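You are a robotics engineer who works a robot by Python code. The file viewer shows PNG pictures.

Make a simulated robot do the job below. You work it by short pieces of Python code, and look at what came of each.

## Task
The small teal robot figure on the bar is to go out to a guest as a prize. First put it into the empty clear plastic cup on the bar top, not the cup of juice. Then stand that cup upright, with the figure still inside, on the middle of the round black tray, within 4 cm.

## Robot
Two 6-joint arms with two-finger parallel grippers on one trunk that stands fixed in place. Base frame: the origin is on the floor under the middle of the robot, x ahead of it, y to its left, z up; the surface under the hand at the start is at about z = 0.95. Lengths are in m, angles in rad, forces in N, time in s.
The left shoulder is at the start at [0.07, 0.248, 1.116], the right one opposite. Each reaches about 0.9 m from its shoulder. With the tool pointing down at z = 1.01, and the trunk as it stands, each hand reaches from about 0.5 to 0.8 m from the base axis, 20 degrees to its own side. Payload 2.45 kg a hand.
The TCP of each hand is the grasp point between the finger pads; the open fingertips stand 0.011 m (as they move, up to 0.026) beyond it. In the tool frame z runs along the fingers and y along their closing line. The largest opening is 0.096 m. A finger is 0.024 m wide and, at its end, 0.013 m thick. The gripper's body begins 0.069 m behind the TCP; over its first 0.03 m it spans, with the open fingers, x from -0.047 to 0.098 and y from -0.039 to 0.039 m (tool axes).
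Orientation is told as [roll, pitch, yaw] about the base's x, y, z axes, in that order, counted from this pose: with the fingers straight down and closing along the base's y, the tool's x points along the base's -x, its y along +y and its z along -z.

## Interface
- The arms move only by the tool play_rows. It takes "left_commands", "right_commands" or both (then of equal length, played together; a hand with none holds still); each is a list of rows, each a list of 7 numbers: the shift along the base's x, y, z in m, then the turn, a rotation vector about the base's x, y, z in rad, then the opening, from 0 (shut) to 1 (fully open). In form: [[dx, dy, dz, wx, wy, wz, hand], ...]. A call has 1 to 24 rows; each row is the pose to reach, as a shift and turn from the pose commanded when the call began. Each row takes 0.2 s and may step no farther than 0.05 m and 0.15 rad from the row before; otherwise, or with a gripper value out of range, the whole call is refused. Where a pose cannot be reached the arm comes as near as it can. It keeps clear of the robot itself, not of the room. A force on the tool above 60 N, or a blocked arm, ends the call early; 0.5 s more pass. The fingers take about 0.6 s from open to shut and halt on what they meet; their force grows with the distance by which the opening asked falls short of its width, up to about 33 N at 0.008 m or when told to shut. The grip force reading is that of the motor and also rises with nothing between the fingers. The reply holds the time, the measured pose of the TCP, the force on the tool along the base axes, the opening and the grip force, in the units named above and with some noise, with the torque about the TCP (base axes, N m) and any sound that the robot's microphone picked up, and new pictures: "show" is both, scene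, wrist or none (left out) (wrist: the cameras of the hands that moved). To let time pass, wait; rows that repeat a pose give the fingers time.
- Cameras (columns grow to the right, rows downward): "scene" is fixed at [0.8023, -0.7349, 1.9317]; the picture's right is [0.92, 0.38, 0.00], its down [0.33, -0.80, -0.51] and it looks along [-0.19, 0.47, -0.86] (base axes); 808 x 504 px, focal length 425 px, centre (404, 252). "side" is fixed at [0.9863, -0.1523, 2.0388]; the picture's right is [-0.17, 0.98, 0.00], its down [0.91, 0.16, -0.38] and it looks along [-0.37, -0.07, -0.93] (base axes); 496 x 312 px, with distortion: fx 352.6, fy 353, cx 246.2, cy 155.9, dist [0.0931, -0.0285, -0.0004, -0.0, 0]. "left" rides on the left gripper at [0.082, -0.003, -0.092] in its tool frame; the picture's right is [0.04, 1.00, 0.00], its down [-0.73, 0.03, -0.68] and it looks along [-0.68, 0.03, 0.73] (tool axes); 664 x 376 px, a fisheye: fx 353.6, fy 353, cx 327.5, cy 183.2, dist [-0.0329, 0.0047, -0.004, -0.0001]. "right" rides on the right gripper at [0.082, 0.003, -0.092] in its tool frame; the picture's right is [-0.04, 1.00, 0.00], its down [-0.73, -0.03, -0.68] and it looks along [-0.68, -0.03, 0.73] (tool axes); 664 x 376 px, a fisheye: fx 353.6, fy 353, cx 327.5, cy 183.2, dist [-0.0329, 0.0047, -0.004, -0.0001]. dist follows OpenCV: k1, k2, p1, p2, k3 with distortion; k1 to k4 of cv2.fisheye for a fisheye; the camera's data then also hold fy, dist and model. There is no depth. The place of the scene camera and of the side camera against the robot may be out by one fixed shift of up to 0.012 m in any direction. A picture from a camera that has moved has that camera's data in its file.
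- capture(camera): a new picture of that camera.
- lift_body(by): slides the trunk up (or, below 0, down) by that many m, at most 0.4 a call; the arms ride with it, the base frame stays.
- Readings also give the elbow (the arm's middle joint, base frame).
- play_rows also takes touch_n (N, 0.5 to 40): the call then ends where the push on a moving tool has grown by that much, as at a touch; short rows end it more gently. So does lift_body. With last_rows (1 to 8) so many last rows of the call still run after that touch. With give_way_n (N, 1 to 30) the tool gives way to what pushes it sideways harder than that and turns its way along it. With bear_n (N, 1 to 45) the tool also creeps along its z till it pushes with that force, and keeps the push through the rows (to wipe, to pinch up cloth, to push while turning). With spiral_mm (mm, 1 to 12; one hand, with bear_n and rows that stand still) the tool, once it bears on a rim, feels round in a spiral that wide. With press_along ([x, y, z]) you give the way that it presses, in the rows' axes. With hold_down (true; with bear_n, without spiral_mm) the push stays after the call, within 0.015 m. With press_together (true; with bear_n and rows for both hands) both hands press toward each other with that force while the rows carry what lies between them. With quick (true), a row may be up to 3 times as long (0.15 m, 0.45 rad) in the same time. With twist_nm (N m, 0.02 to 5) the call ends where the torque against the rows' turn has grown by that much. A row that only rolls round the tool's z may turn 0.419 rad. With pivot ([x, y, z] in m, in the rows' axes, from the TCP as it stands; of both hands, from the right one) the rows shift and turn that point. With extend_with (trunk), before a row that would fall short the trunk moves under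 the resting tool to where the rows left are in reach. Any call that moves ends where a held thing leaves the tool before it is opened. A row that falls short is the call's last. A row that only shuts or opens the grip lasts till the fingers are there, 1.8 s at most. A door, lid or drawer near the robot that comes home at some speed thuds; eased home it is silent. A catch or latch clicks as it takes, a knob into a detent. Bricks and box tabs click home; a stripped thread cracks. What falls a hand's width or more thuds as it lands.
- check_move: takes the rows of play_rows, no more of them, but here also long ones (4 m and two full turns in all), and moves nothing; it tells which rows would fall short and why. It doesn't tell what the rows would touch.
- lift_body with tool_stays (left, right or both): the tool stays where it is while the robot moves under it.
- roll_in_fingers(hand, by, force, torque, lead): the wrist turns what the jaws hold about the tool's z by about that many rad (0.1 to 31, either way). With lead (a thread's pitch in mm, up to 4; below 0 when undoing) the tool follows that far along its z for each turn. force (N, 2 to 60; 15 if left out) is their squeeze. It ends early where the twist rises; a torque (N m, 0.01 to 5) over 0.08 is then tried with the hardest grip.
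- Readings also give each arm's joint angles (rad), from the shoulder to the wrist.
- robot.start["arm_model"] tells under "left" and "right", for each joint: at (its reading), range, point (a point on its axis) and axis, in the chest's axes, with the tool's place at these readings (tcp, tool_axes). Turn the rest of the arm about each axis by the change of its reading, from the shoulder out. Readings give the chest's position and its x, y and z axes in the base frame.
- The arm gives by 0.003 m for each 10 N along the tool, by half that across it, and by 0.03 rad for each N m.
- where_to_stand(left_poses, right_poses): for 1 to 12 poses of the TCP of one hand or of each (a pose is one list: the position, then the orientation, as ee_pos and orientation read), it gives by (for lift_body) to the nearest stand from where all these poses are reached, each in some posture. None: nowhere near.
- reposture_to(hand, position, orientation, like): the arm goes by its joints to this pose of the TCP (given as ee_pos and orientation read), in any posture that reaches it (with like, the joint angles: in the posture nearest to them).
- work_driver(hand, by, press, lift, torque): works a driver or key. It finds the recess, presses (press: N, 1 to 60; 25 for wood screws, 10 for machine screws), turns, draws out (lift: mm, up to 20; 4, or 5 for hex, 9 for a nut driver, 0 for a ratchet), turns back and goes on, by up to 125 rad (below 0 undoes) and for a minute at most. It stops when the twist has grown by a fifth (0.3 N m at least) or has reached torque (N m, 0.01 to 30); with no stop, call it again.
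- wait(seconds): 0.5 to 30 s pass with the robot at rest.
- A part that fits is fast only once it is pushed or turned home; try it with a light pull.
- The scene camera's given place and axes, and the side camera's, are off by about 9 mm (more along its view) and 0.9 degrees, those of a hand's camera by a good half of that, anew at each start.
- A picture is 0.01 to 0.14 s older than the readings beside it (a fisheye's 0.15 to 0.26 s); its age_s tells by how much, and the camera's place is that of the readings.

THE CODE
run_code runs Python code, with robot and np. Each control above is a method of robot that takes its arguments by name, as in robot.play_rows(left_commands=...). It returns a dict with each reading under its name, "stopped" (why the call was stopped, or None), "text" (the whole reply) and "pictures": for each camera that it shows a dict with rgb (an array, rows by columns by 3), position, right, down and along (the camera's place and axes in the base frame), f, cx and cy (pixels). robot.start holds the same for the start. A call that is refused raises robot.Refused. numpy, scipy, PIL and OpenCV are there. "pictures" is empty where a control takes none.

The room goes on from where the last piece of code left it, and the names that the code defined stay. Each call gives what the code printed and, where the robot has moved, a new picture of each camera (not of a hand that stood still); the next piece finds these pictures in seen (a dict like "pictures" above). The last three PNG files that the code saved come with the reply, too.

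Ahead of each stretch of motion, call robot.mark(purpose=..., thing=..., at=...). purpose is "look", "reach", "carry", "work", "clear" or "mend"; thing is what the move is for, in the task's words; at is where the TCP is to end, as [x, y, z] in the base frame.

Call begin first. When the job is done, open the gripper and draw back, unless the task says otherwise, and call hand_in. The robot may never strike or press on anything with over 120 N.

Request:
begin()

```text
The code runs in /workdir/runs/start0.
time_s: 0.0
left_ee_pos: [0.5639, 0.2486, 1.2652]
left_orientation: [0.001, 0.002, 0.001]
left_wrist_force: [0.7, 0.0, -0.5]
left_torque: [-0.03, -0.01, -0.02]
left_width: 0.0958
left_finger_force: 0.0
left_joint angles: [2.737, 0.0, 0.0, 1.182, 0.0, -1.552, 0.0]
left_elbow: [0.2455, 0.2458, 1.4485]
right_ee_pos: [0.5632, -0.2478, 1.3236]
right_orientation: [0.001, 0.003, -0.001]
right_wrist_force: [0.3, 0.1, 0.5]
right_torque: [0.04, 0.01, 0.01]
right_width: 0.0962
right_finger_force: 0.1
right_joint angles: [2.698, 0.0, 0.0, 0.934, 0.0, -1.763, 0.0]
right_elbow: [0.258, -0.2472, 1.4407]
trunk travel left (down, up): [-0.6, 0.24]
chest position: [0.0059, -0.0002, 1.1151]
chest axes: [[1.0, 0.0, -0.0037], [0.0, 1.0, 0.0], [0.0037, 0.0, 1.0]]
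at 0 s; pictures: scene, right, left, side
```

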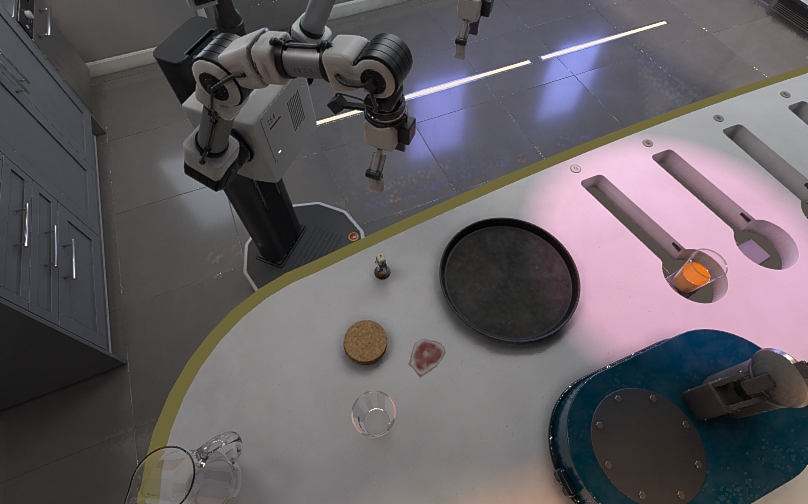

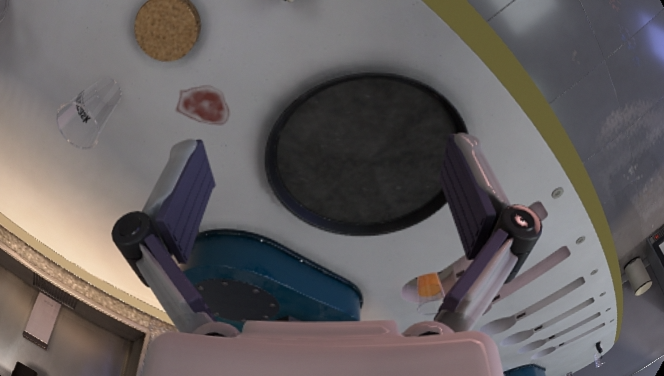

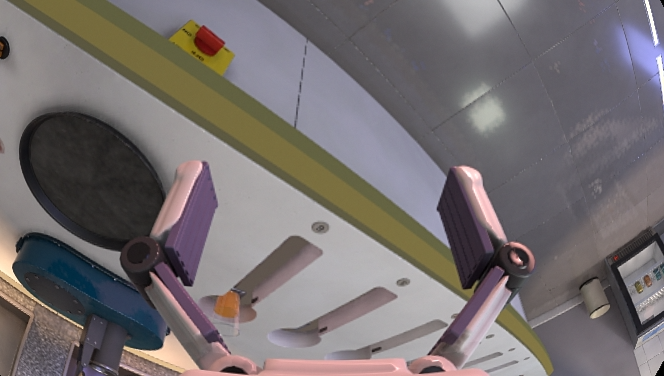

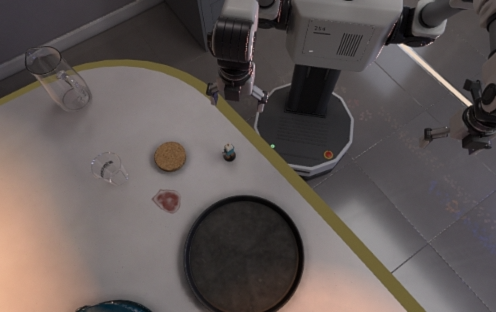

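```python
from PIL import Image
import cv2
print(robot.start.keys())
P=robot.start['pictures']
for k,v in P.items():
    print(k,{a:(b if a!='rgb' else b.shape) for a,b in v.items()})
print(robot.start['arm_model'])
def crop(img,x0,y0,x1,y1,s,name):
    im=Image.fromarray(img[y0:y1,x0:x1]).resize(((x1-x0)*s,(y1-y0)*s),Image.BICUBIC); im.save(name)
crop(P['scene']['rgb'],320,230,480,450,5,'a.png')
crop(P['side']['rgb'],80,120,260,220,6,'b.png')
crop(P['right']['rgb'],30,0,330,170,4,'c.png')
```

```text
dict_keys(['stopped', 'text', 'time_s', 'left_ee_pos', 'left_orientation', 'left_wrist_force', 'left_torque', 'left_width', 'left_finger_force', 'left_joint angles', 'left_elbow', 'right_ee_pos', 'right_orientation', 'right_wrist_force', 'right_torque', 'right_width', 'right_finger_force', 'right_joint angles', 'right_elbow', 'trunk travel left (down, up)', 'chest position', 'chest axes', 'pictures', 'arm_model'])
scene {'position': array([ 0.8023, -0.7349,  1.9317]), 'right': array([0.9244, 0.3813, 0.    ]), 'down': array([ 0.3288, -0.7971, -0.5064]), 'along': array([-0.1931,  0.4682, -0.8623]), 'f': 424.8, 'cx': 404.0, 'cy': 252.0, 'age_s': 0.027, 'rgb': (504, 808, 3)}
right {'position': array([ 0.4813, -0.245 ,  1.4166]), 'right': array([3.940e-02, 9.992e-01, 5.000e-04]), 'down': array([ 0.7342, -0.0293,  0.6783]), 'along': array([ 0.6778, -0.0263, -0.7348]), 'f': 353.6, 'cx': 327.5, 'cy': 183.2, 'fy': 353.0, 'dist': array([-0.0329,  0.0047, -0.004 , -0.0001]), 'model': 'fisheye', 'age_s': 0.24, 'rgb': (376, 664, 3)}
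left {'position': array([0.4824, 0.2442, 1.3587]), 'right': array([-0.0404,  0.9992,  0.0012]), 'down': array([0.7334, 0.0289, 0.6791]), 'along': array([ 0.6786,  0.0284, -0.7339]), 'f': 353.6, 'cx': 327.5, 'cy': 183.2, 'fy': 353.0, 'dist': array([-0.0329,  0.0047, -0.004 , -0.0001]), 'model': 'fisheye', 'age_s': 0.217, 'rgb': (376, 664, 3)}
side {'position': array([ 0.9863, -0.1523,  2.0388]), 'right': array([-0.1727,  0.985 ,  0.    ]), 'down': array([ 0.912 ,  0.1599, -0.3777]), 'along': array([-0.372 , -0.0652, -0.9259]), 'f': 352.6, 'cx': 246.2, 'cy': 155.9, 'fy': 353.0, 'dist': array([ 0.0931, -0.0285, -0.0004, -0.    ,  0.    ]), 'model': 'radial', 'age_s': 0.033, 'rgb': (312, 496, 3)}
{'left': {'at': [2.7358, 0.0, 0.0, 1.18229, 0.0, -1.5509, 0.0], 'range': [[-1.15192, 2.96706], [-0.40143, 2.56563], [0.0, 0.0], [0.03491, 2.51327], [-2.86234, 2.86234], [-2.00713, 2.00713], [-3.00197, 3.00197]], 'point': [[0.0659, 0.1759, 0.0005], [0.0659, 0.2482, 0.0005], [0.11, 0.2483, 0.1042], [0.2415, 0.2483, 0.3342], [0.3415, 0.2483, 0.3638], [0.5531, 0.2483, 0.361], [0.5534, 0.2483, 0.306]], 'axis': [[0.0, -1.0, 0.0], [-0.9203, 0.0, 0.3913], [0.0, 0.0, 0.0], [0.0, 1.0, -0.0001], [-0.9999, 0.0, 0.0135], [0.0, -1.0, 0.0], [-0.0063, 0.0, 1.0]], 'slides': [False, False, False, False, False, False, False], 'tcp': [0.5544, 0.2483, 0.1544], 'tool_axes': [[-1.0, 0.0, -0.0063], [0.0, 1.0, 0.0], [0.0063, 0.0, -1.0]]}, 'right': {'at': [2.6988, 0.00017, 0.0, 0.93427, 0.0, -1.76208, 0.0], 'range': [[-1.15192, 2.96706], [-0.40143, 2.56563], [0.0, 0.0], [0.03491, 2.51327], [-2.86234, 2.86234], [-2.00713, 2.00713], [-3.00197, 3.00197]], 'point': [[0.0659, -0.1759, 0.0005], [0.0659, -0.2482, 0.0005], [0.1138, -0.2482, 0.1025], [0.2537, -0.2482, 0.3275], [0.3453, -0.2483, 0.3774], [0.5528, -0.2483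, 0.4189], [0.5531, -0.2483, 0.3639]], 'axis': [[0.0, -1.0, 0.0], [0.9051, 0.0, -0.4251], [0.0, 0.0, 0.0], [0.0, 1.0, 0.0001], [0.9806, -0.0001, 0.1962], [-0.0001, -1.0, 0.0], [0.0062, 0.0, -1.0]], 'slides': [False, False, False, False, False, False, False], 'tcp': [0.5541, -0.2483, 0.2123], 'tool_axes': [[-1.0, 0.0001, -0.0062], [0.0001, 1.0, 0.0], [0.0062, 0.0, -1.0]]}}
at 0 s; pictures: a.png, b.png, c.png
```

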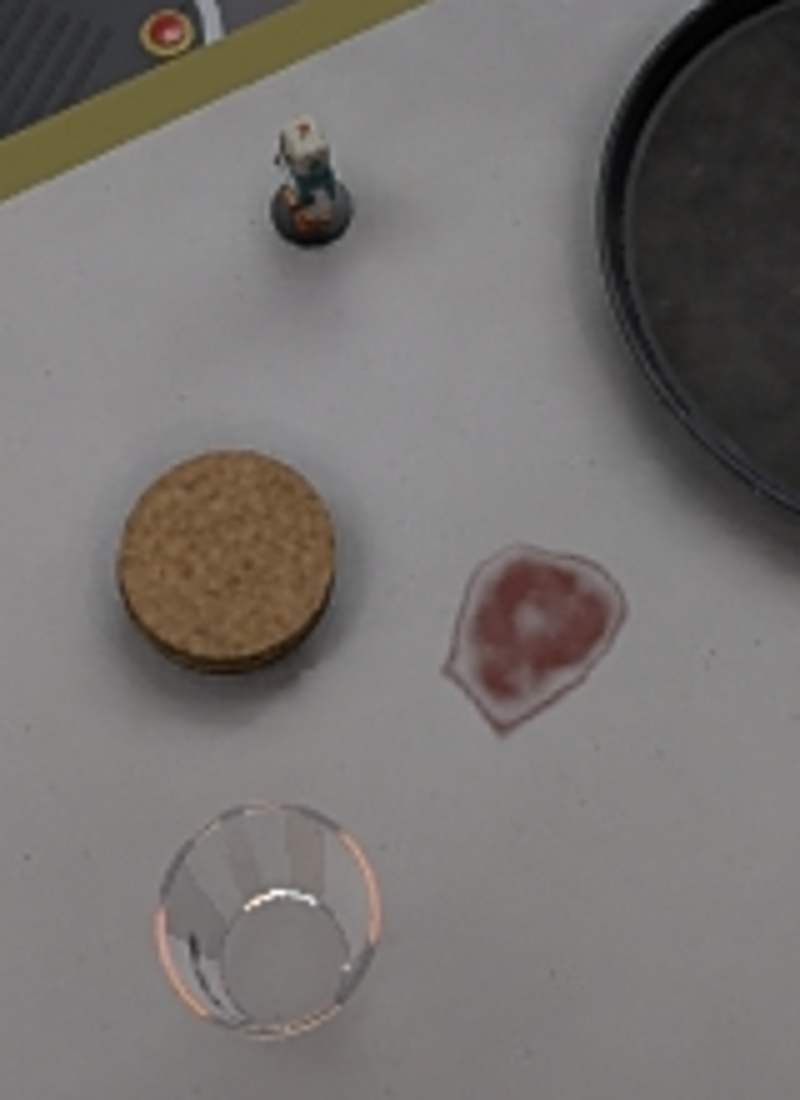

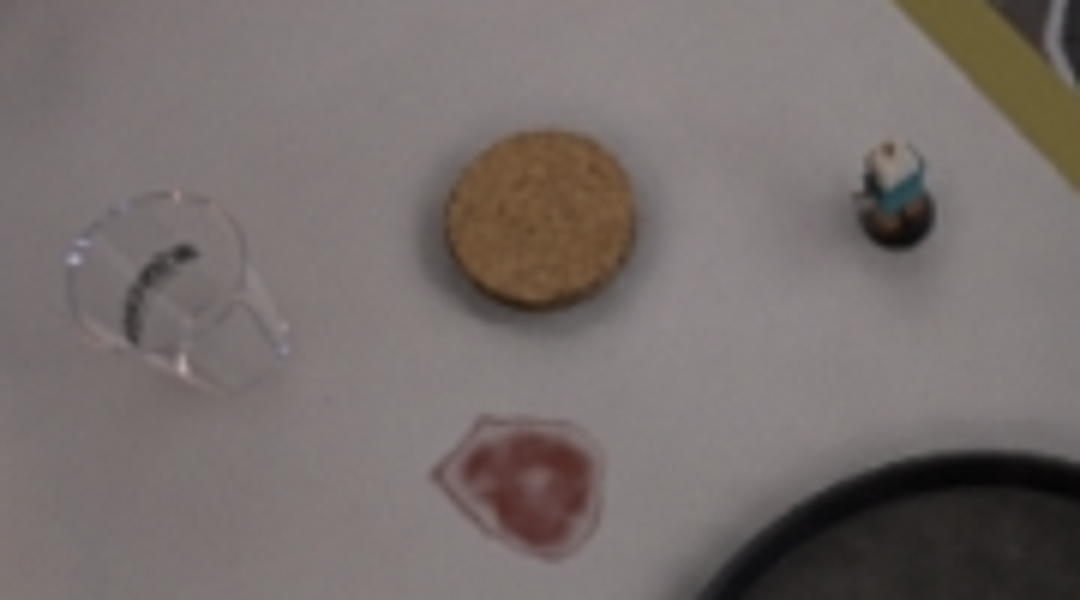

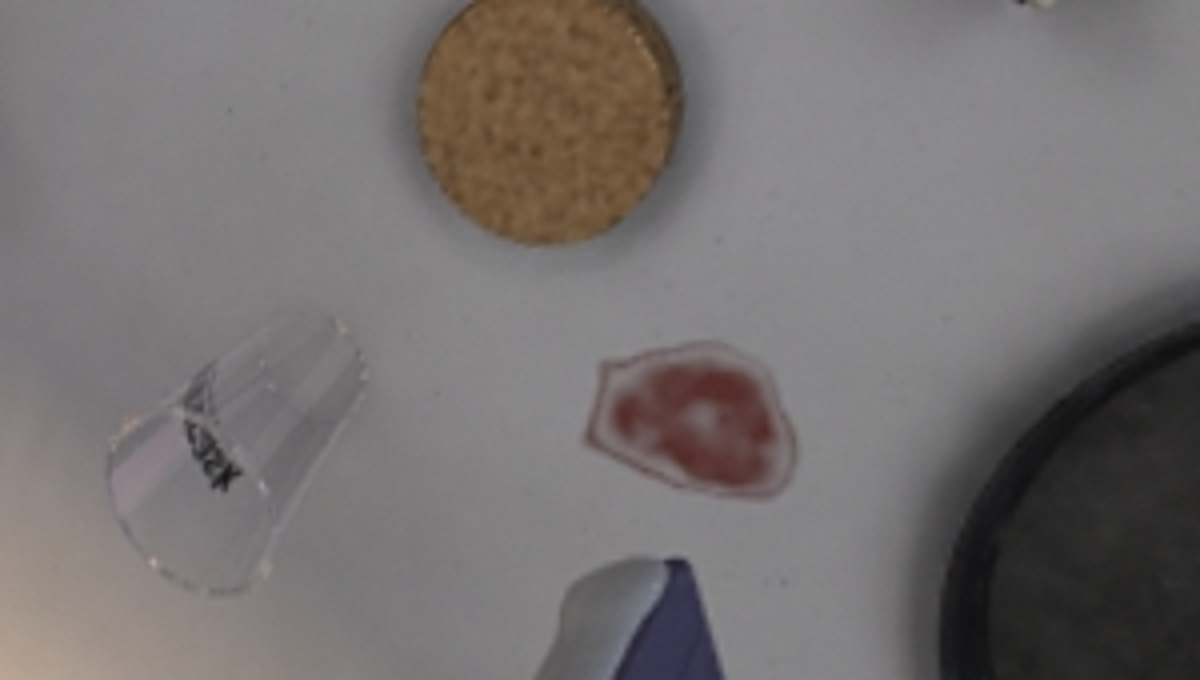

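```python
from scipy.optimize import least_squares
def axes(c): 
    return np.array([c['right'],c['down'],c['along']],float)
def ray(c,u,v):
    f=c['f'];fy=c.get('fy',f)
    K=np.array([[f,0,c['cx']],[0,fy,c['cy']],[0,0,1]])
    pt=np.array([[[u,v]]],float)
    m=c.get('model')
    if m=='fisheye': n=cv2.fisheye.undistortPoints(pt,K,np.array(c['dist'],float))[0,0]
    elif m=='radial': n=cv2.undistortPoints(pt,K,np.array(c['dist'],float))[0,0]
    else: n=np.array([(u-c['cx'])/f,(v-c['cy'])/fy])
    d=axes(c).T@np.array([n[0],n[1],1.]); return np.array(c['position'],float),d/np.linalg.norm(d)
def proj(c,p):
    p=np.atleast_2d(np.array(p,float))
    q=(p-c['position'])@axes(c).T
    f=c['f'];fy=c.get('fy',f);m=c.get('model')
    if m=='fisheye':
        r=np.hypot(q[:,0],q[:,1]);th=np.arctan2(r,q[:,2]);k=c['dist']
        td=th*(1+k[0]*th**2+k[1]*th**4+k[2]*th**6+k[3]*th**8)
        x=q[:,0]/np.maximum(r,1e-9)*td;y=q[:,1]/np.maximum(r,1e-9)*td
    else:
        x=q[:,0]/q[:,2];y=q[:,1]/q[:,2]
        if m=='radial':
            k=c['dist'];r2=x*x+y*y;s=1+k[0]*r2+k[1]*r2**2+k[4]*r2**3
            x,y=x*s+2*k[2]*x*y+k[3]*(r2+2*x*x),y*s+k[2]*(r2+2*y*y)+2*k[3]*x*y
    return np.c_[f*x+c['cx'],fy*y+c['cy']]
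def onz(c,u,v,z):
    o,d=ray(c,u,v);return o+d*(z-o[2])/d[2]
def tri(obs):
    A=np.zeros((3,3));b=np.zeros(3)
    for c,u,v in obs:
        o,d=ray(c,u,v);M=np.eye(3)-np.outer(d,d);A+=M;b+=M@o
    p=np.linalg.solve(A,b)
    return p,[np.round(proj(c,p)[0]-[u,v],1) for c,u,v in obs]
S,D,R0=P['scene'],P['side'],P['right']
def sa(x,y): return (S,320+(x+.5)/5-.5,230+(y+.5)/5-.5)
def sb(x,y): return (D,80+(x+.5)/6-.5,120+(y+.5)/6-.5)
def sc(x,y): return (R0,30+(x+.5)/4-.5,0+(y+.5)/4-.5)
print('stain tip1',tri([sa(502,737),sb(432,475),sc(585,440)]))
print('stain tip2',tri([sa(444,669),sb(483,416),sc(603,362)]))
print('stain hole',tri([sa(530,615),sb(540,475),sc(703,415)]))
print('cork',tri([sa(227,555),sb(541,215),sc(543,112)]))
print('cup rim',tri([sa(268,920),sb(157,270),sc(192,500)]))
print('cup base',tri([sa(285,955),sb(235,340),sc(320,360)]))
print('fig top',tri([sa(304,130),sb(888,150)]))
print('fig base',tri([sa(311,210),sb(897,213)]))
for n,o in [('tip1',sa(502,737)),('tip1',sb(432,475)),('tip1',sc(585,440))]: print(n,onz(*o,0.95))
crop(P['scene']['rgb'],360,240,405,290,18,'a.png')
crop(P['side']['rgb'],210,132,250,172,20,'b.png')
```

```text
stain tip1 (array([ 0.7419196 , -0.49749277,  0.95124095]), [array([-0.8,  1.1]), array([ 0.2, -0.7]), array([2. , 1.5])])
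stain tip2 (array([ 0.70647457, -0.47906307,  0.95310656]), [array([-0.5,  1.1]), array([ 0.3, -0.8]), array([1.7, 1.4])])
stain hole (array([ 0.73371088, -0.44104084,  0.95555637]), [array([-0.8,  1.1]), array([ 0.1, -0.7]), array([2.1, 1.5])])
cork (array([ 0.59547256, -0.47178574,  0.96992964]), [array([0.1, 1. ]), array([ 0.7, -0.7]), array([0.2, 1.1])])
cup rim (array([ 0.68815955, -0.62290456,  1.05171624]), [array([-1.2,  0.9]), array([ 0.9, -0. ]), array([0.4, 1.6])])
cup base (array([ 0.68783421, -0.61974187,  0.94755402]), [array([-1. ,  0.9]), array([ 0.8, -0.2]), array([0.4, 1.5])])
fig top (array([ 0.55716615, -0.28502343,  1.04439684]), [array([0.7, 0.6]), array([ 0.3, -0.7])])
fig base (array([ 0.55663743, -0.284125  ,  0.95929711]), [array([0.8, 0.7]), array([ 0.3, -0.8])])
tip1 [ 0.74257038 -0.49415173  0.95      ]
tip1 [ 0.7440715  -0.49778842  0.95      ]
tip1 [ 0.73943279 -0.50090035  0.95      ]
at 0 s; pictures: a.png, b.png
```

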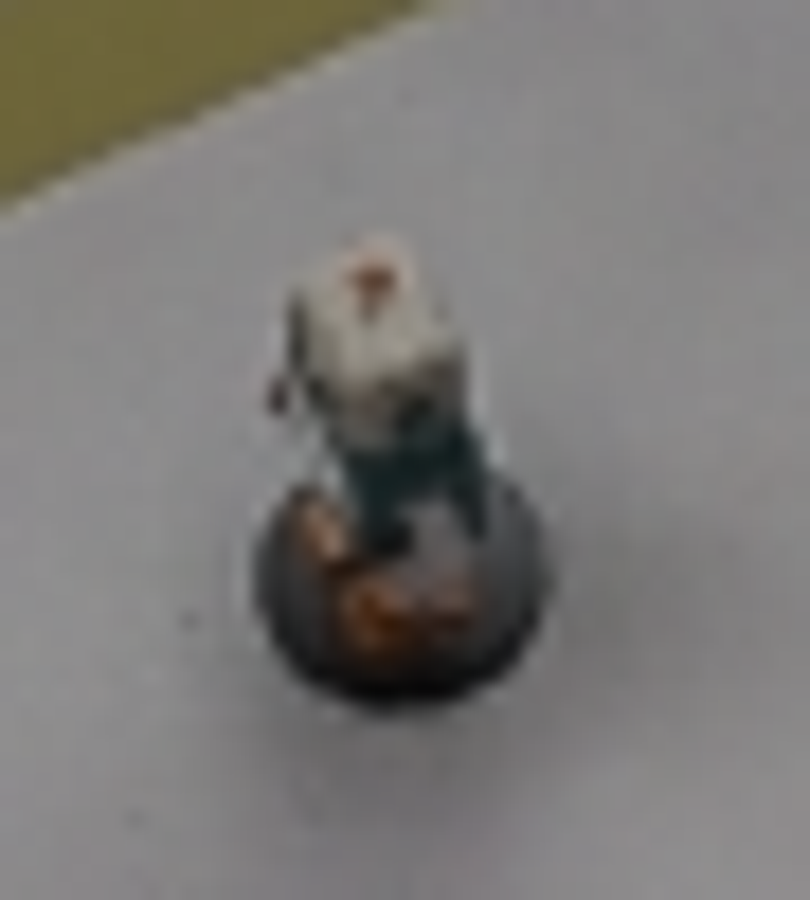

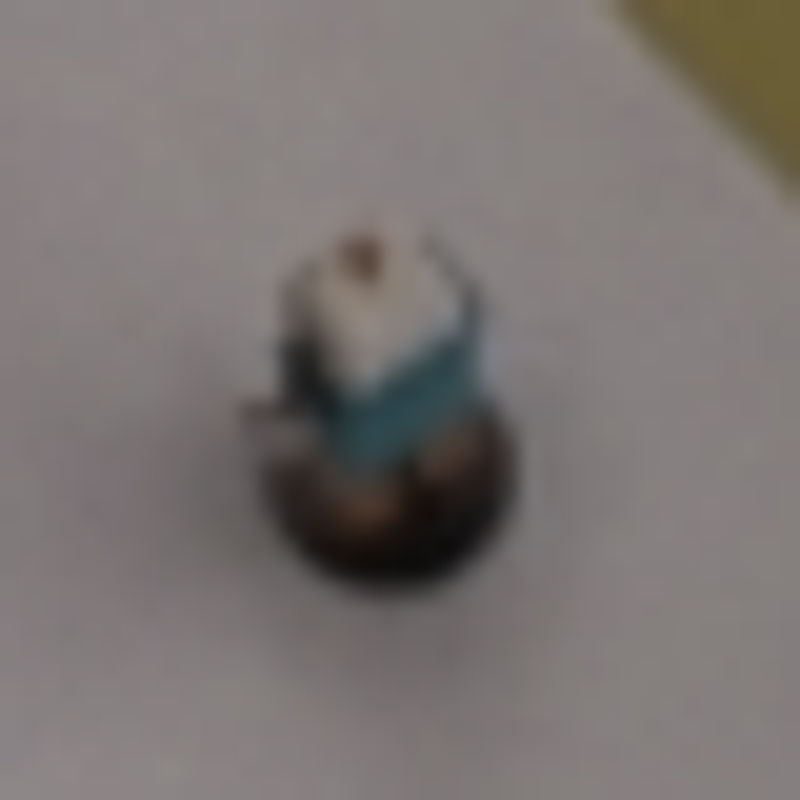

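```python
def avg(cam,n=8):
    L=[robot.capture(camera=cam) for i in range(n)]
    L=[l['pictures'][cam] if 'pictures' in l else l for l in L]
    c=dict(L[-1]); c['rgb']=np.clip(np.mean([l['rgb'].astype(float) for l in L],0)+.5,0,255).astype(np.uint8); return c
S=avg('scene');D=avg('side');R0=avg('right')
def enh(img,x0,y0,x1,y1,s,name,marks=(),lo=None,hi=None):
    a=img[y0:y1,x0:x1].astype(float)
    lo=np.percentile(a,0.3) if lo is None else lo; hi=np.percentile(a,99.8) if hi is None else hi
    a=np.clip((a-lo)/(hi-lo)*255,0,255).astype(np.uint8)
    a=cv2.resize(a,None,fx=s,fy=s,interpolation=cv2.INTER_CUBIC)
    for pts,col in marks:
        for u,v in pts:
            cv2.circle(a,(int(round((u-x0+.5)*s-.5)),int(round((v-y0+.5)*s-.5))),2,col,-1)
    Image.fromarray(a).save(name)
def circ(c,r,n=40):
    t=np.linspace(0,2*np.pi,n,endpoint=False);return np.array(c)+np.c_[r*np.cos(t),r*np.sin(t),0*t]
enh(S['rgb'],340,380,410,450,12,'a.png')
enh(D['rgb'],80,140,140,200,14,'b.png')
enh(R0['rgb'],45,65,135,160,10,'c.png')
```

```text
at 0 s; pictures: a.png, b.png, c.png
```

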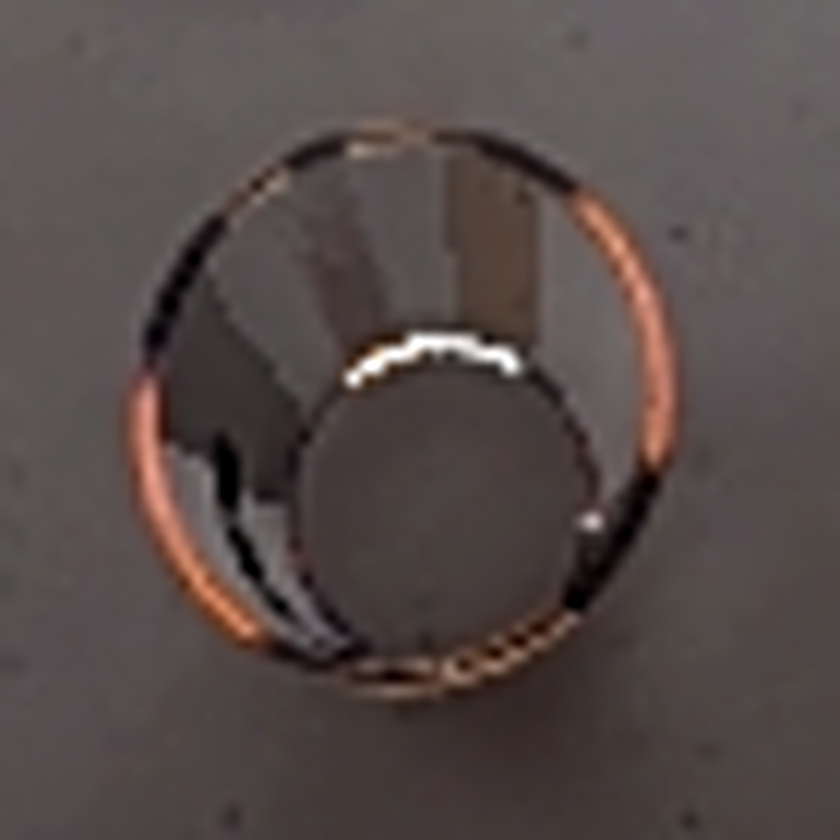

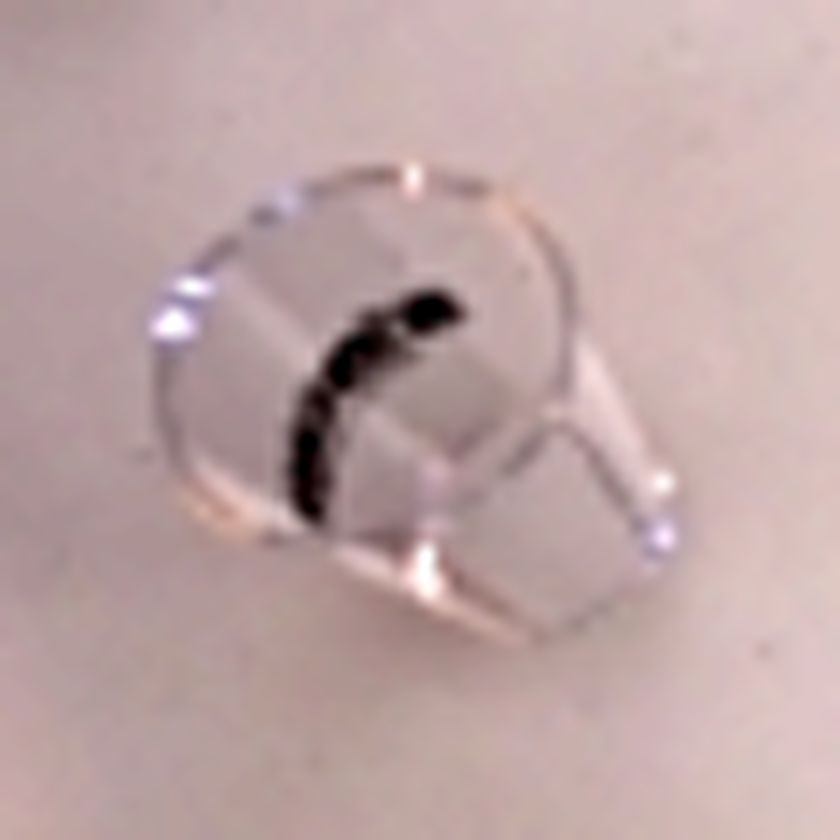

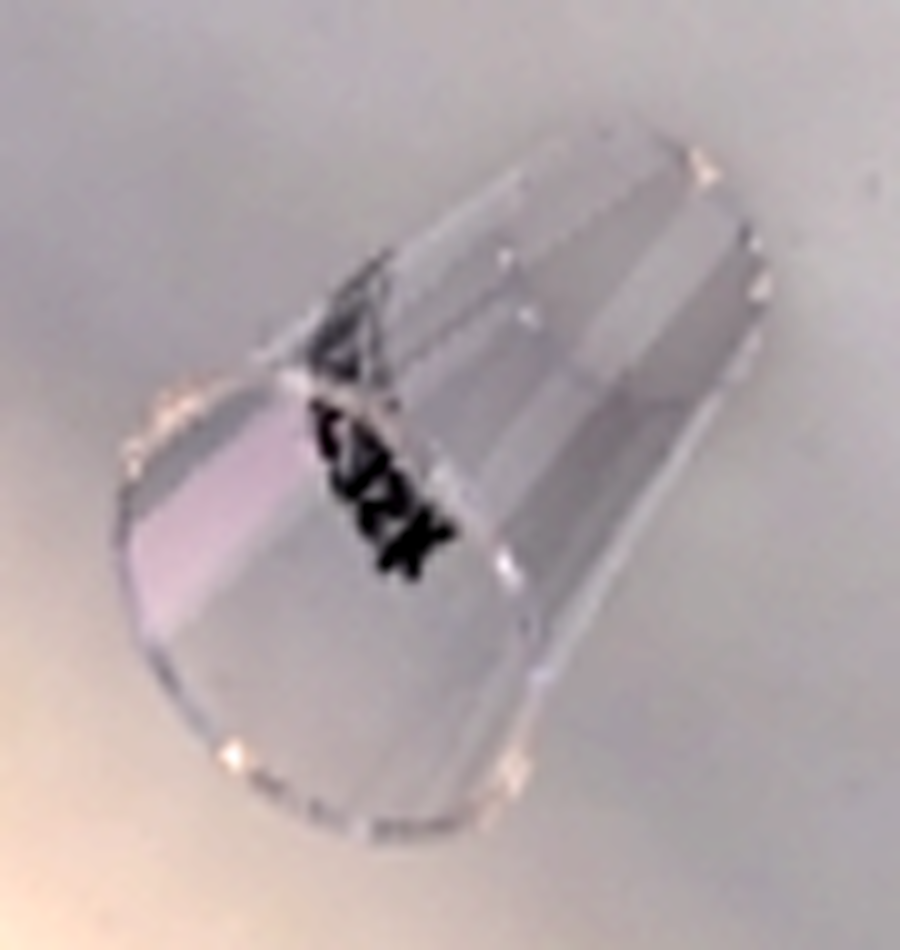

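```python
def px(L,x0,y0,s): return [(x0+(x+.5)/s-.5,y0+(y+.5)/s-.5) for x,y in L]
def fitc(obs,x0,fixz=None):
    def res(x):
        r=[]
        z=x[3] if fixz is None else fixz
        for c,pts in obs:
            for u,v in pts:
                p=onz(c,u,v,z); r.append(np.hypot(*(p[:2]-x[:2]))-x[2])
        return r
    s=least_squares(res,x0 if fixz is None else x0[:3]);return np.round(s.x,4),round(float(np.std(s.fun)),4)
rS=px([(400,132),(300,160),(210,235),(155,350),(143,440),(175,555),(250,635),(400,682),(530,645),(610,560),(660,440),(650,310),(585,200),(500,150)],340,380,12)
rD=px([(412,175),(280,205),(195,280),(162,390),(190,490),(260,535),(500,470),(560,400),(572,310),(510,205)],80,140,14)
rR=px([(122,540),(135,460),(190,400),(290,378),(380,412),(440,475),(505,565),(535,660),(510,775),(410,830),(320,818),(232,755),(160,660)],45,65,10)
print('rim',fitc([(S,rS),(D,rD),(R0,rR)],[.688,-.62,.04,1.05]))
for o in [(S,rS),(D,rD),(R0,rR)]: print(fitc([o],[.688,-.62,.04,1.05],1.055))
bS=px([(440,345),(355,378),(305,440),(290,520),(320,600),(595,520),(585,450),(520,365)],340,380,12)
bD=px([(660,480),(660,540),(610,605),(540,635),(440,590),(425,520)],80,140,14)
bR=px([(620,115),(700,165),(755,240),(762,290),(745,360),(660,400),(580,372),(528,315),(505,255),(520,185)],45,65,10)
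print('base',fitc([(S,bS),(D,bD),(R0,bR)],[.688,-.62,.03,.95]))
for o in [(S,bS),(D,bD),(R0,bR)]: print(fitc([o],[.688,-.62,.04,1.05],0.952))
enh(S['rgb'],430,205,590,355,6,'a.png',lo=0,hi=140)
enh(D['rgb'],170,185,320,312,6,'b.png',lo=0,hi=140)
enh(R0['rgb'],255,60,485,245,4,'c.png',lo=0,hi=140)
```

```text
rim (array([ 0.6886, -0.622 ,  0.0419,  1.054 ]), 0.0021)
(array([ 0.6895, -0.6196,  0.0424]), 0.0003)
(array([ 0.691 , -0.6237,  0.0418]), 0.0008)
(array([ 0.6853, -0.6217,  0.0409]), 0.0007)
base (array([ 0.6887, -0.6215,  0.0276,  0.9499]), 0.002)
(array([ 0.6901, -0.6194,  0.0273]), 0.0003)
(array([ 0.6921, -0.6207,  0.0268]), 0.0002)
(array([ 0.6847, -0.621 ,  0.0274]), 0.0007)
at 0 s; pictures: a.png, b.png, c.png
```

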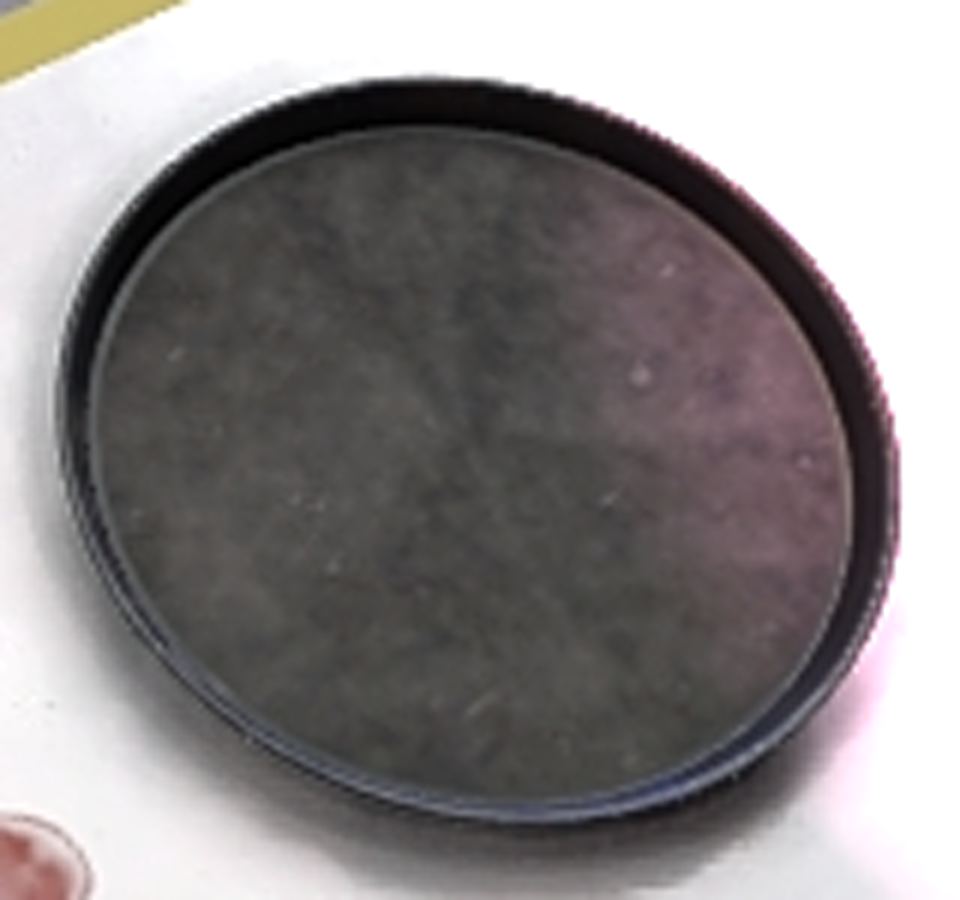

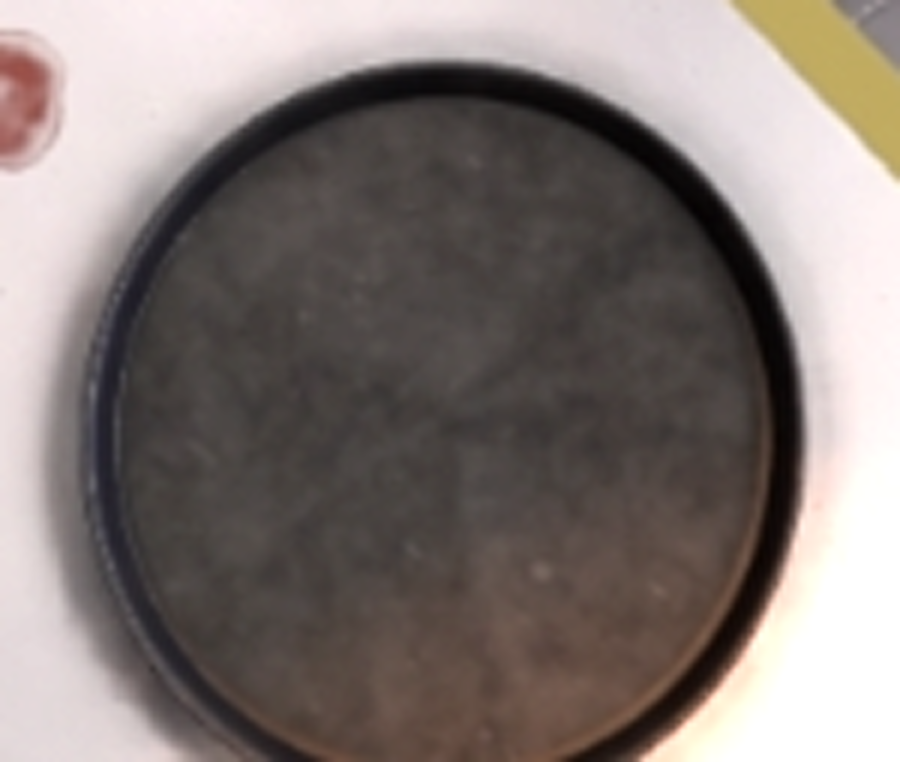

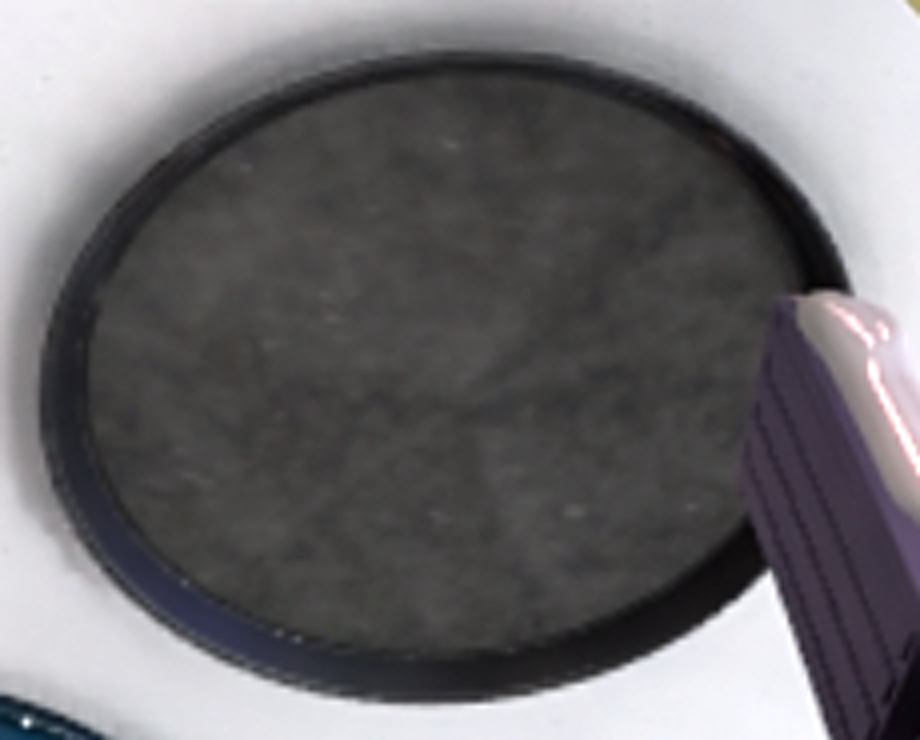

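```python
tS=px([(440,76),(250,112),(110,235),(57,400),(100,580),(260,750),(520,825),(760,755),(880,600),(900,480),(830,290),(660,135)],430,205,6)
tD=px([(445,62),(260,112),(130,250),(84,440),(130,630),(230,745),(680,725),(780,570),(805,430),(750,240),(620,108)],170,185,6)
tR=px([(470,53),(250,105),(100,230),(41,410),(100,570),(250,675),(440,703),(660,655),(820,235),(680,100)],255,60,4)
print('tray',fitc([(S,tS),(D,tD),(R0,tR)],[.85,-.2,.17,.97]))
print('tray centre',tri([(S,*px([(482,432)],430,205,6)[0]),(D,*px([(450,420)],170,185,6)[0]),(R0,*px([(462,408)],255,60,4)[0])]))
print('tray speck',tri([(S,*px([(641,375)],430,205,6)[0]),(D,*px([(541,570)],170,185,6)[0]),(R0,*px([(574,511)],255,60,4)[0])]))
print('tray speck',tri([(S,*px([(668,270)],430,205,6)[0]),(R0,*px([(693,506)],255,60,4)[0]),(D,*px([(658,590)],170,185,6)[0])]))
enh(S['rgb'],360,240,405,290,18,'a.png')
enh(D['rgb'],210,132,250,172,20,'b.png')
Image.fromarray(S['rgb']).resize((1616,1008),Image.BICUBIC).save('c.png')
```

```text
tray (array([ 0.8585, -0.1832,  0.174 ,  0.9807]), 0.0036)
tray centre (array([ 0.86162051, -0.18012621,  0.96072106]), [array([-1.7,  2.4]), array([-0.4, -0.5]), array([4.6, 2.7])])
tray speck (array([ 0.92046839, -0.12648536,  0.96175262]), [array([-0.5,  2.3]), array([-0.7, -1. ]), array([4.3, 1.6])])
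tray speck (array([ 0.91948653, -0.07035286,  0.96181473]), [array([-0.3,  2.4]), array([4.2, 1.5]), array([-0.7, -1. ])])
at 0 s; pictures: a.png, b.png, c.png
```

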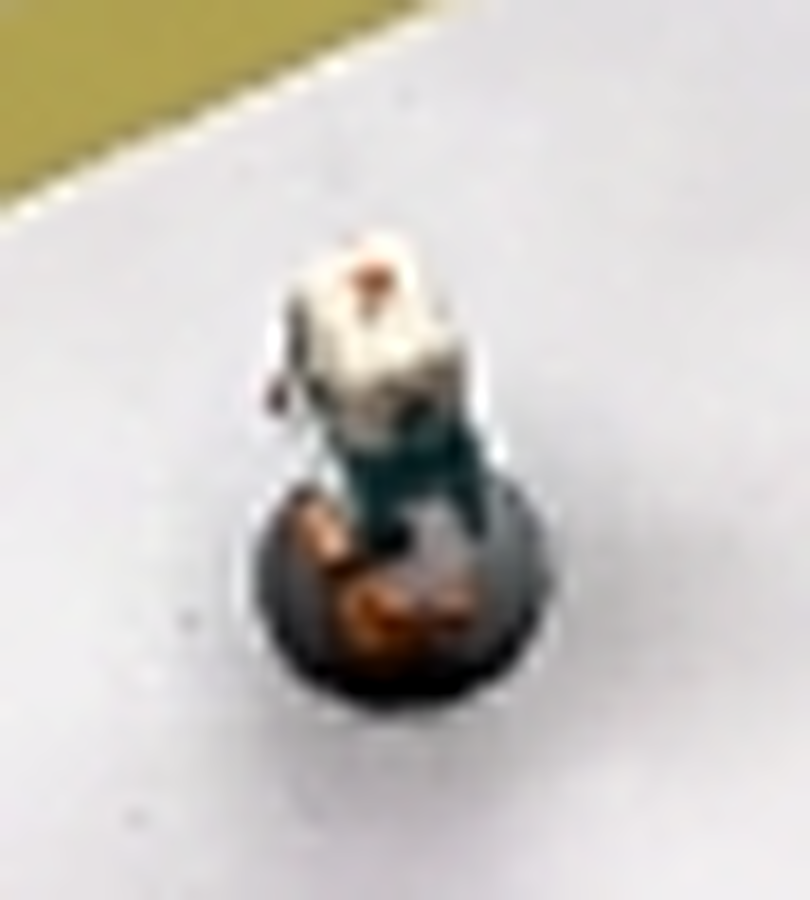

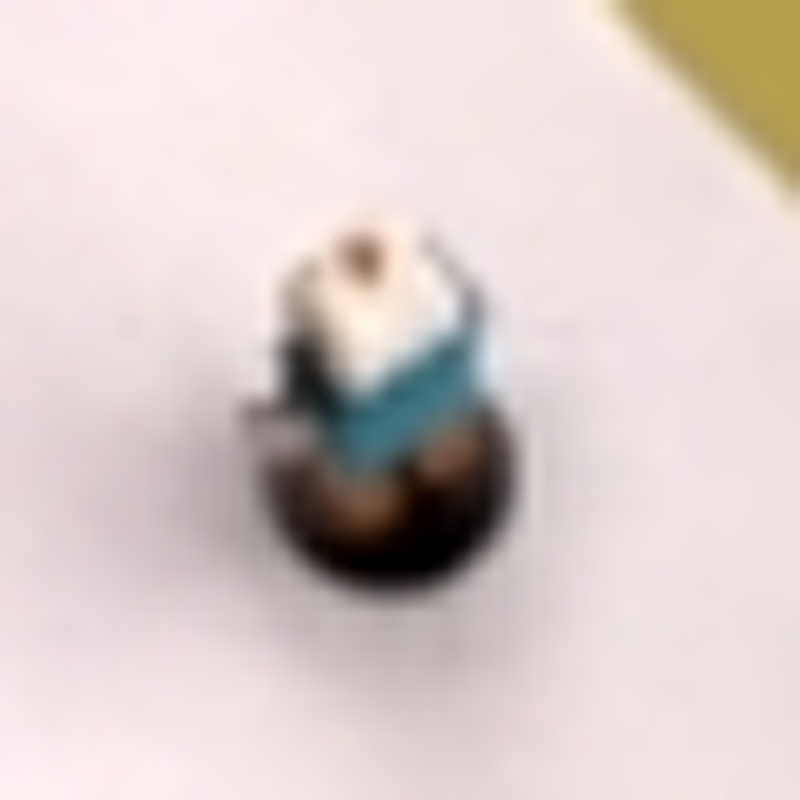

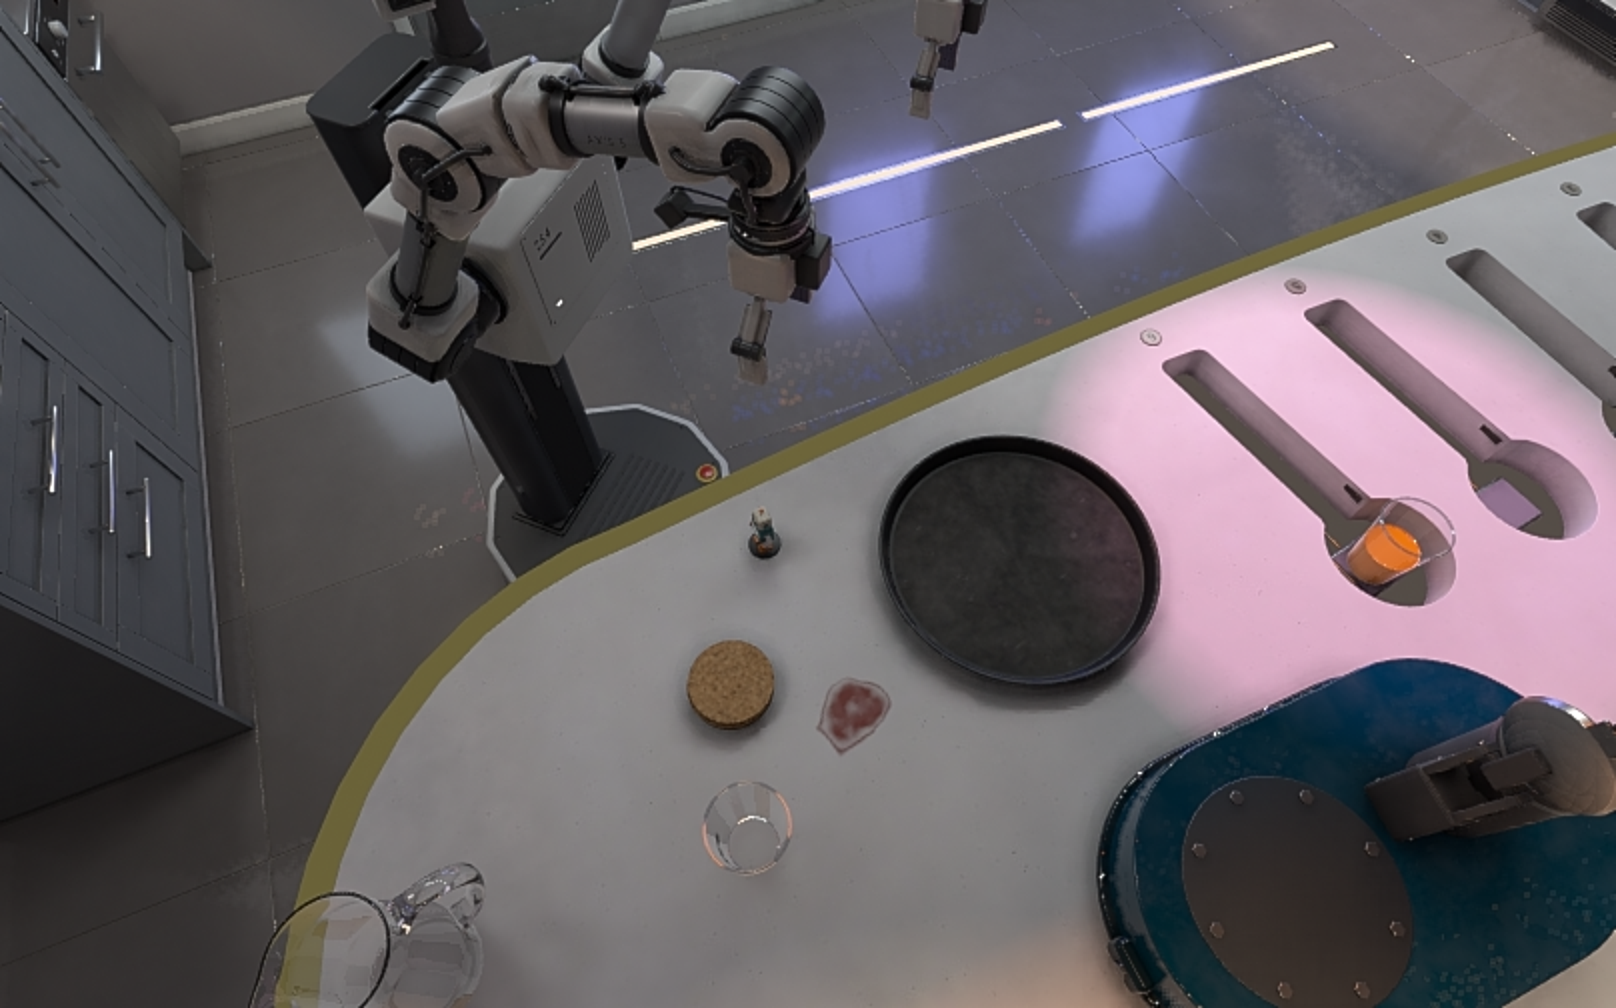

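```python
from scipy.spatial.transform import Rotation as Ro
M=robot.start['arm_model']['right']
T0=np.diag([-1.,1,-1])
def fk(q,chest=np.array([0.0059,-0.0002,1.1151])):
    Rr=np.eye(3);t=np.zeros(3);pts=[]
    for i in range(7):
        a=np.array(M['axis'][i]);p=np.array(M['point'][i]);pts.append(Rr@p+t)
        if np.linalg.norm(a)<.5: continue
        Ri=Ro.from_rotvec(a/np.linalg.norm(a)*(q[i]-M['at'][i])).as_matrix()
        t=Rr@(p-Ri@p)+t;Rr=Rr@Ri
    C=np.array(robot.start['chest axes']).T
    return C@(Rr@np.array(M['tcp'])+t)+chest, C@Rr@np.array(M['tool_axes']).T, [C@p+chest for p in pts]
def ori(yaw,tilt): return Ro.from_euler('xyz',[0,-np.radians(tilt),np.radians(yaw)])
idx=[0,1,3,4,5,6]
def ik(p,Rn,q0,dz=0):
    ch=np.array([0.0059,-0.0002,1.1151+dz]);Rt=Rn.as_matrix()@T0
    def full(x): q=np.zeros(7);q[idx]=x;return q
    def res(x):
        a,b,_=fk(full(x),ch);return np.r_[a-p,0.2*Ro.from_matrix(b@Rt.T).as_rotvec()]
    rg=np.array(M['range'])[idx]
    s=least_squares(res,np.clip(np.array(q0)[idx],rg[:,0]+1e-4,rg[:,1]-1e-4),bounds=(rg[:,0],rg[:,1]))
    return full(s.x),np.linalg.norm(s.fun)
np.set_printoptions(precision=3,suppress=True,linewidth=160)
q0=np.array(robot.start['right_joint angles']);print(fk(q0)[:2])
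for dz in [0,0.06,0.12,0.18]:
    print('dz',dz)
    for name,p,yaw,tilt in [('fig',[.557,-.285,1.04],-45,15),('fig',[.557,-.285,1.04],45,15),('cuplow',[.688,-.621,1.045],-31,15),('cuphigh',[.688,-.621,1.16],-31,15),('cuplow',[.688,-.621,1.045],-31,20),('cuphigh',[.688,-.621,1.16],-31,20),('cupgr',[.688,-.621,1.02],-31,40),('tray',[.859,-.183,1.03],4,40),('trayhi',[.859,-.183,1.08],4,40)]:
        q,e=ik(np.array(p),ori(yaw,tilt),[2.1,0.2,0,1,0,-1,0],dz);print(' ',name,yaw,tilt,q,round(e,4))
```

```text
(array([ 0.561, -0.248,  1.325]), array([[-1.   ,  0.   ,  0.001],
       [ 0.   ,  1.   , -0.   ],
       [-0.001, -0.   , -1.   ]]))
dz 0
  fig -45 15 [ 2.658 -0.004  0.     1.856 -0.307 -0.638  1.02 ] 0.0
  fig 45 15 [ 2.662  0.231  0.     1.832  0.002 -0.656 -0.912] 0.0
  cuplow -31 15 [ 2.078  0.551  0.     0.538 -0.278 -1.217  0.077] 0.0
  cuphigh -31 15 [ 2.071  0.509  0.     0.181 -0.251 -1.515  0.022] 0.014
  cuplow -31 20 [ 2.194  0.571  0.     0.763 -0.38  -1.017  0.15 ] 0.0
  cuphigh -31 20 [ 2.071  0.509  0.     0.181 -0.252 -1.473  0.022] 0.0014
  cupgr -31 40 [ 2.378  0.659  0.     1.273 -1.053 -0.436  0.737] 0.0
  tray 4 40 [ 2.028 -0.09   0.     0.763  0.044 -0.566 -0.002] 0.0
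  trayhi 4 40 [ 2.066 -0.088  0.     0.682  0.043 -0.684 -0.   ] 0.0
dz 0.06
  fig -45 15 [ 2.549 -0.004  0.     1.904 -0.392 -0.49   1.121] 0.0
  fig 45 15 [ 2.554  0.242  0.     1.881  0.019 -0.503 -0.953] 0.0
  cuplow -31 15 [ 2.043  0.569  0.     0.662 -0.281 -1.062  0.097] 0.0
  cuphigh -31 15 [ 1.978  0.524  0.     0.181 -0.207 -1.477  0.017] 0.0012
  cuplow -31 20 [ 2.135  0.589  0.     0.845 -0.382 -0.882  0.17 ] 0.0
  cuphigh -31 20 [ 2.207  0.546  0.     0.619 -0.352 -1.171  0.112] 0.0
  cupgr -31 40 [ 2.271  0.667  0.     1.291 -1.203 -0.333  0.911] 0.0
  tray 4 40 [ 1.954 -0.091  0.     0.802  0.038 -0.453 -0.   ] 0.0
  trayhi 4 40 [ 2.018 -0.091  0.     0.773  0.043 -0.545 -0.002] 0.0
dz 0.12
  fig -45 15 [ 2.423 -0.004  0.     1.922 -0.535 -0.361  1.278] 0.0
  fig 45 15 [ 2.428  0.247  0.     1.898  0.08  -0.365 -1.035] 0.0
  cuplow -31 15 [ 1.962  0.576  0.     0.704 -0.249 -0.947  0.093] 0.0
  cuphigh -31 15 [ 2.077  0.553  0.     0.553 -0.28  -1.202  0.08 ] 0.0
  cuplow -31 20 [ 2.043  0.595  0.     0.873 -0.351 -0.77   0.166] 0.0
  cuphigh -31 20 [ 2.191  0.573  0.     0.773 -0.382 -1.005  0.153] 0.0
  cupgr -31 40 [ 2.142  0.66   0.     1.276 -1.389 -0.237  1.134] 0.0
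  tray 4 40 [ 1.856 -0.091  0.     0.787  0.023 -0.371  0.009] 0.0
  trayhi 4 40 [ 1.94  -0.092  0.     0.803  0.036 -0.438  0.001] 0.0
dz 0.18
  fig -45 15 [ 2.284 -0.004  0.     1.909 -0.775 -0.261  1.53 ] 0.0
  fig 45 15 [ 2.289  0.243  0.     1.885  0.236 -0.249 -1.207] 0.0
  cuplow -31 15 [ 1.845  0.573  0.     0.682 -0.182 -0.865  0.067] 0.0
  cuphigh -31 15 [ 2.038  0.57   0.     0.668 -0.28  -1.052  0.097] 0.0
  cuplow -31 20 [ 1.923  0.59   0.     0.851 -0.28  -0.681  0.134] 0.0
  cuphigh -31 20 [ 2.129  0.59   0.     0.849 -0.381 -0.872  0.17 ] 0.0
  cupgr -31 40 [ 1.995  0.638  0.     1.225 -1.661 -0.156  1.461] 0.0
  tray 4 40 [ 1.733 -0.089  0.     0.714 -0.002 -0.321  0.025] 0.0
  trayhi 4 40 [ 1.837 -0.091  0.     0.779  0.02  -0.36   0.011] 0.0
at 0 s; pictures: none, as the robot has not moved
```

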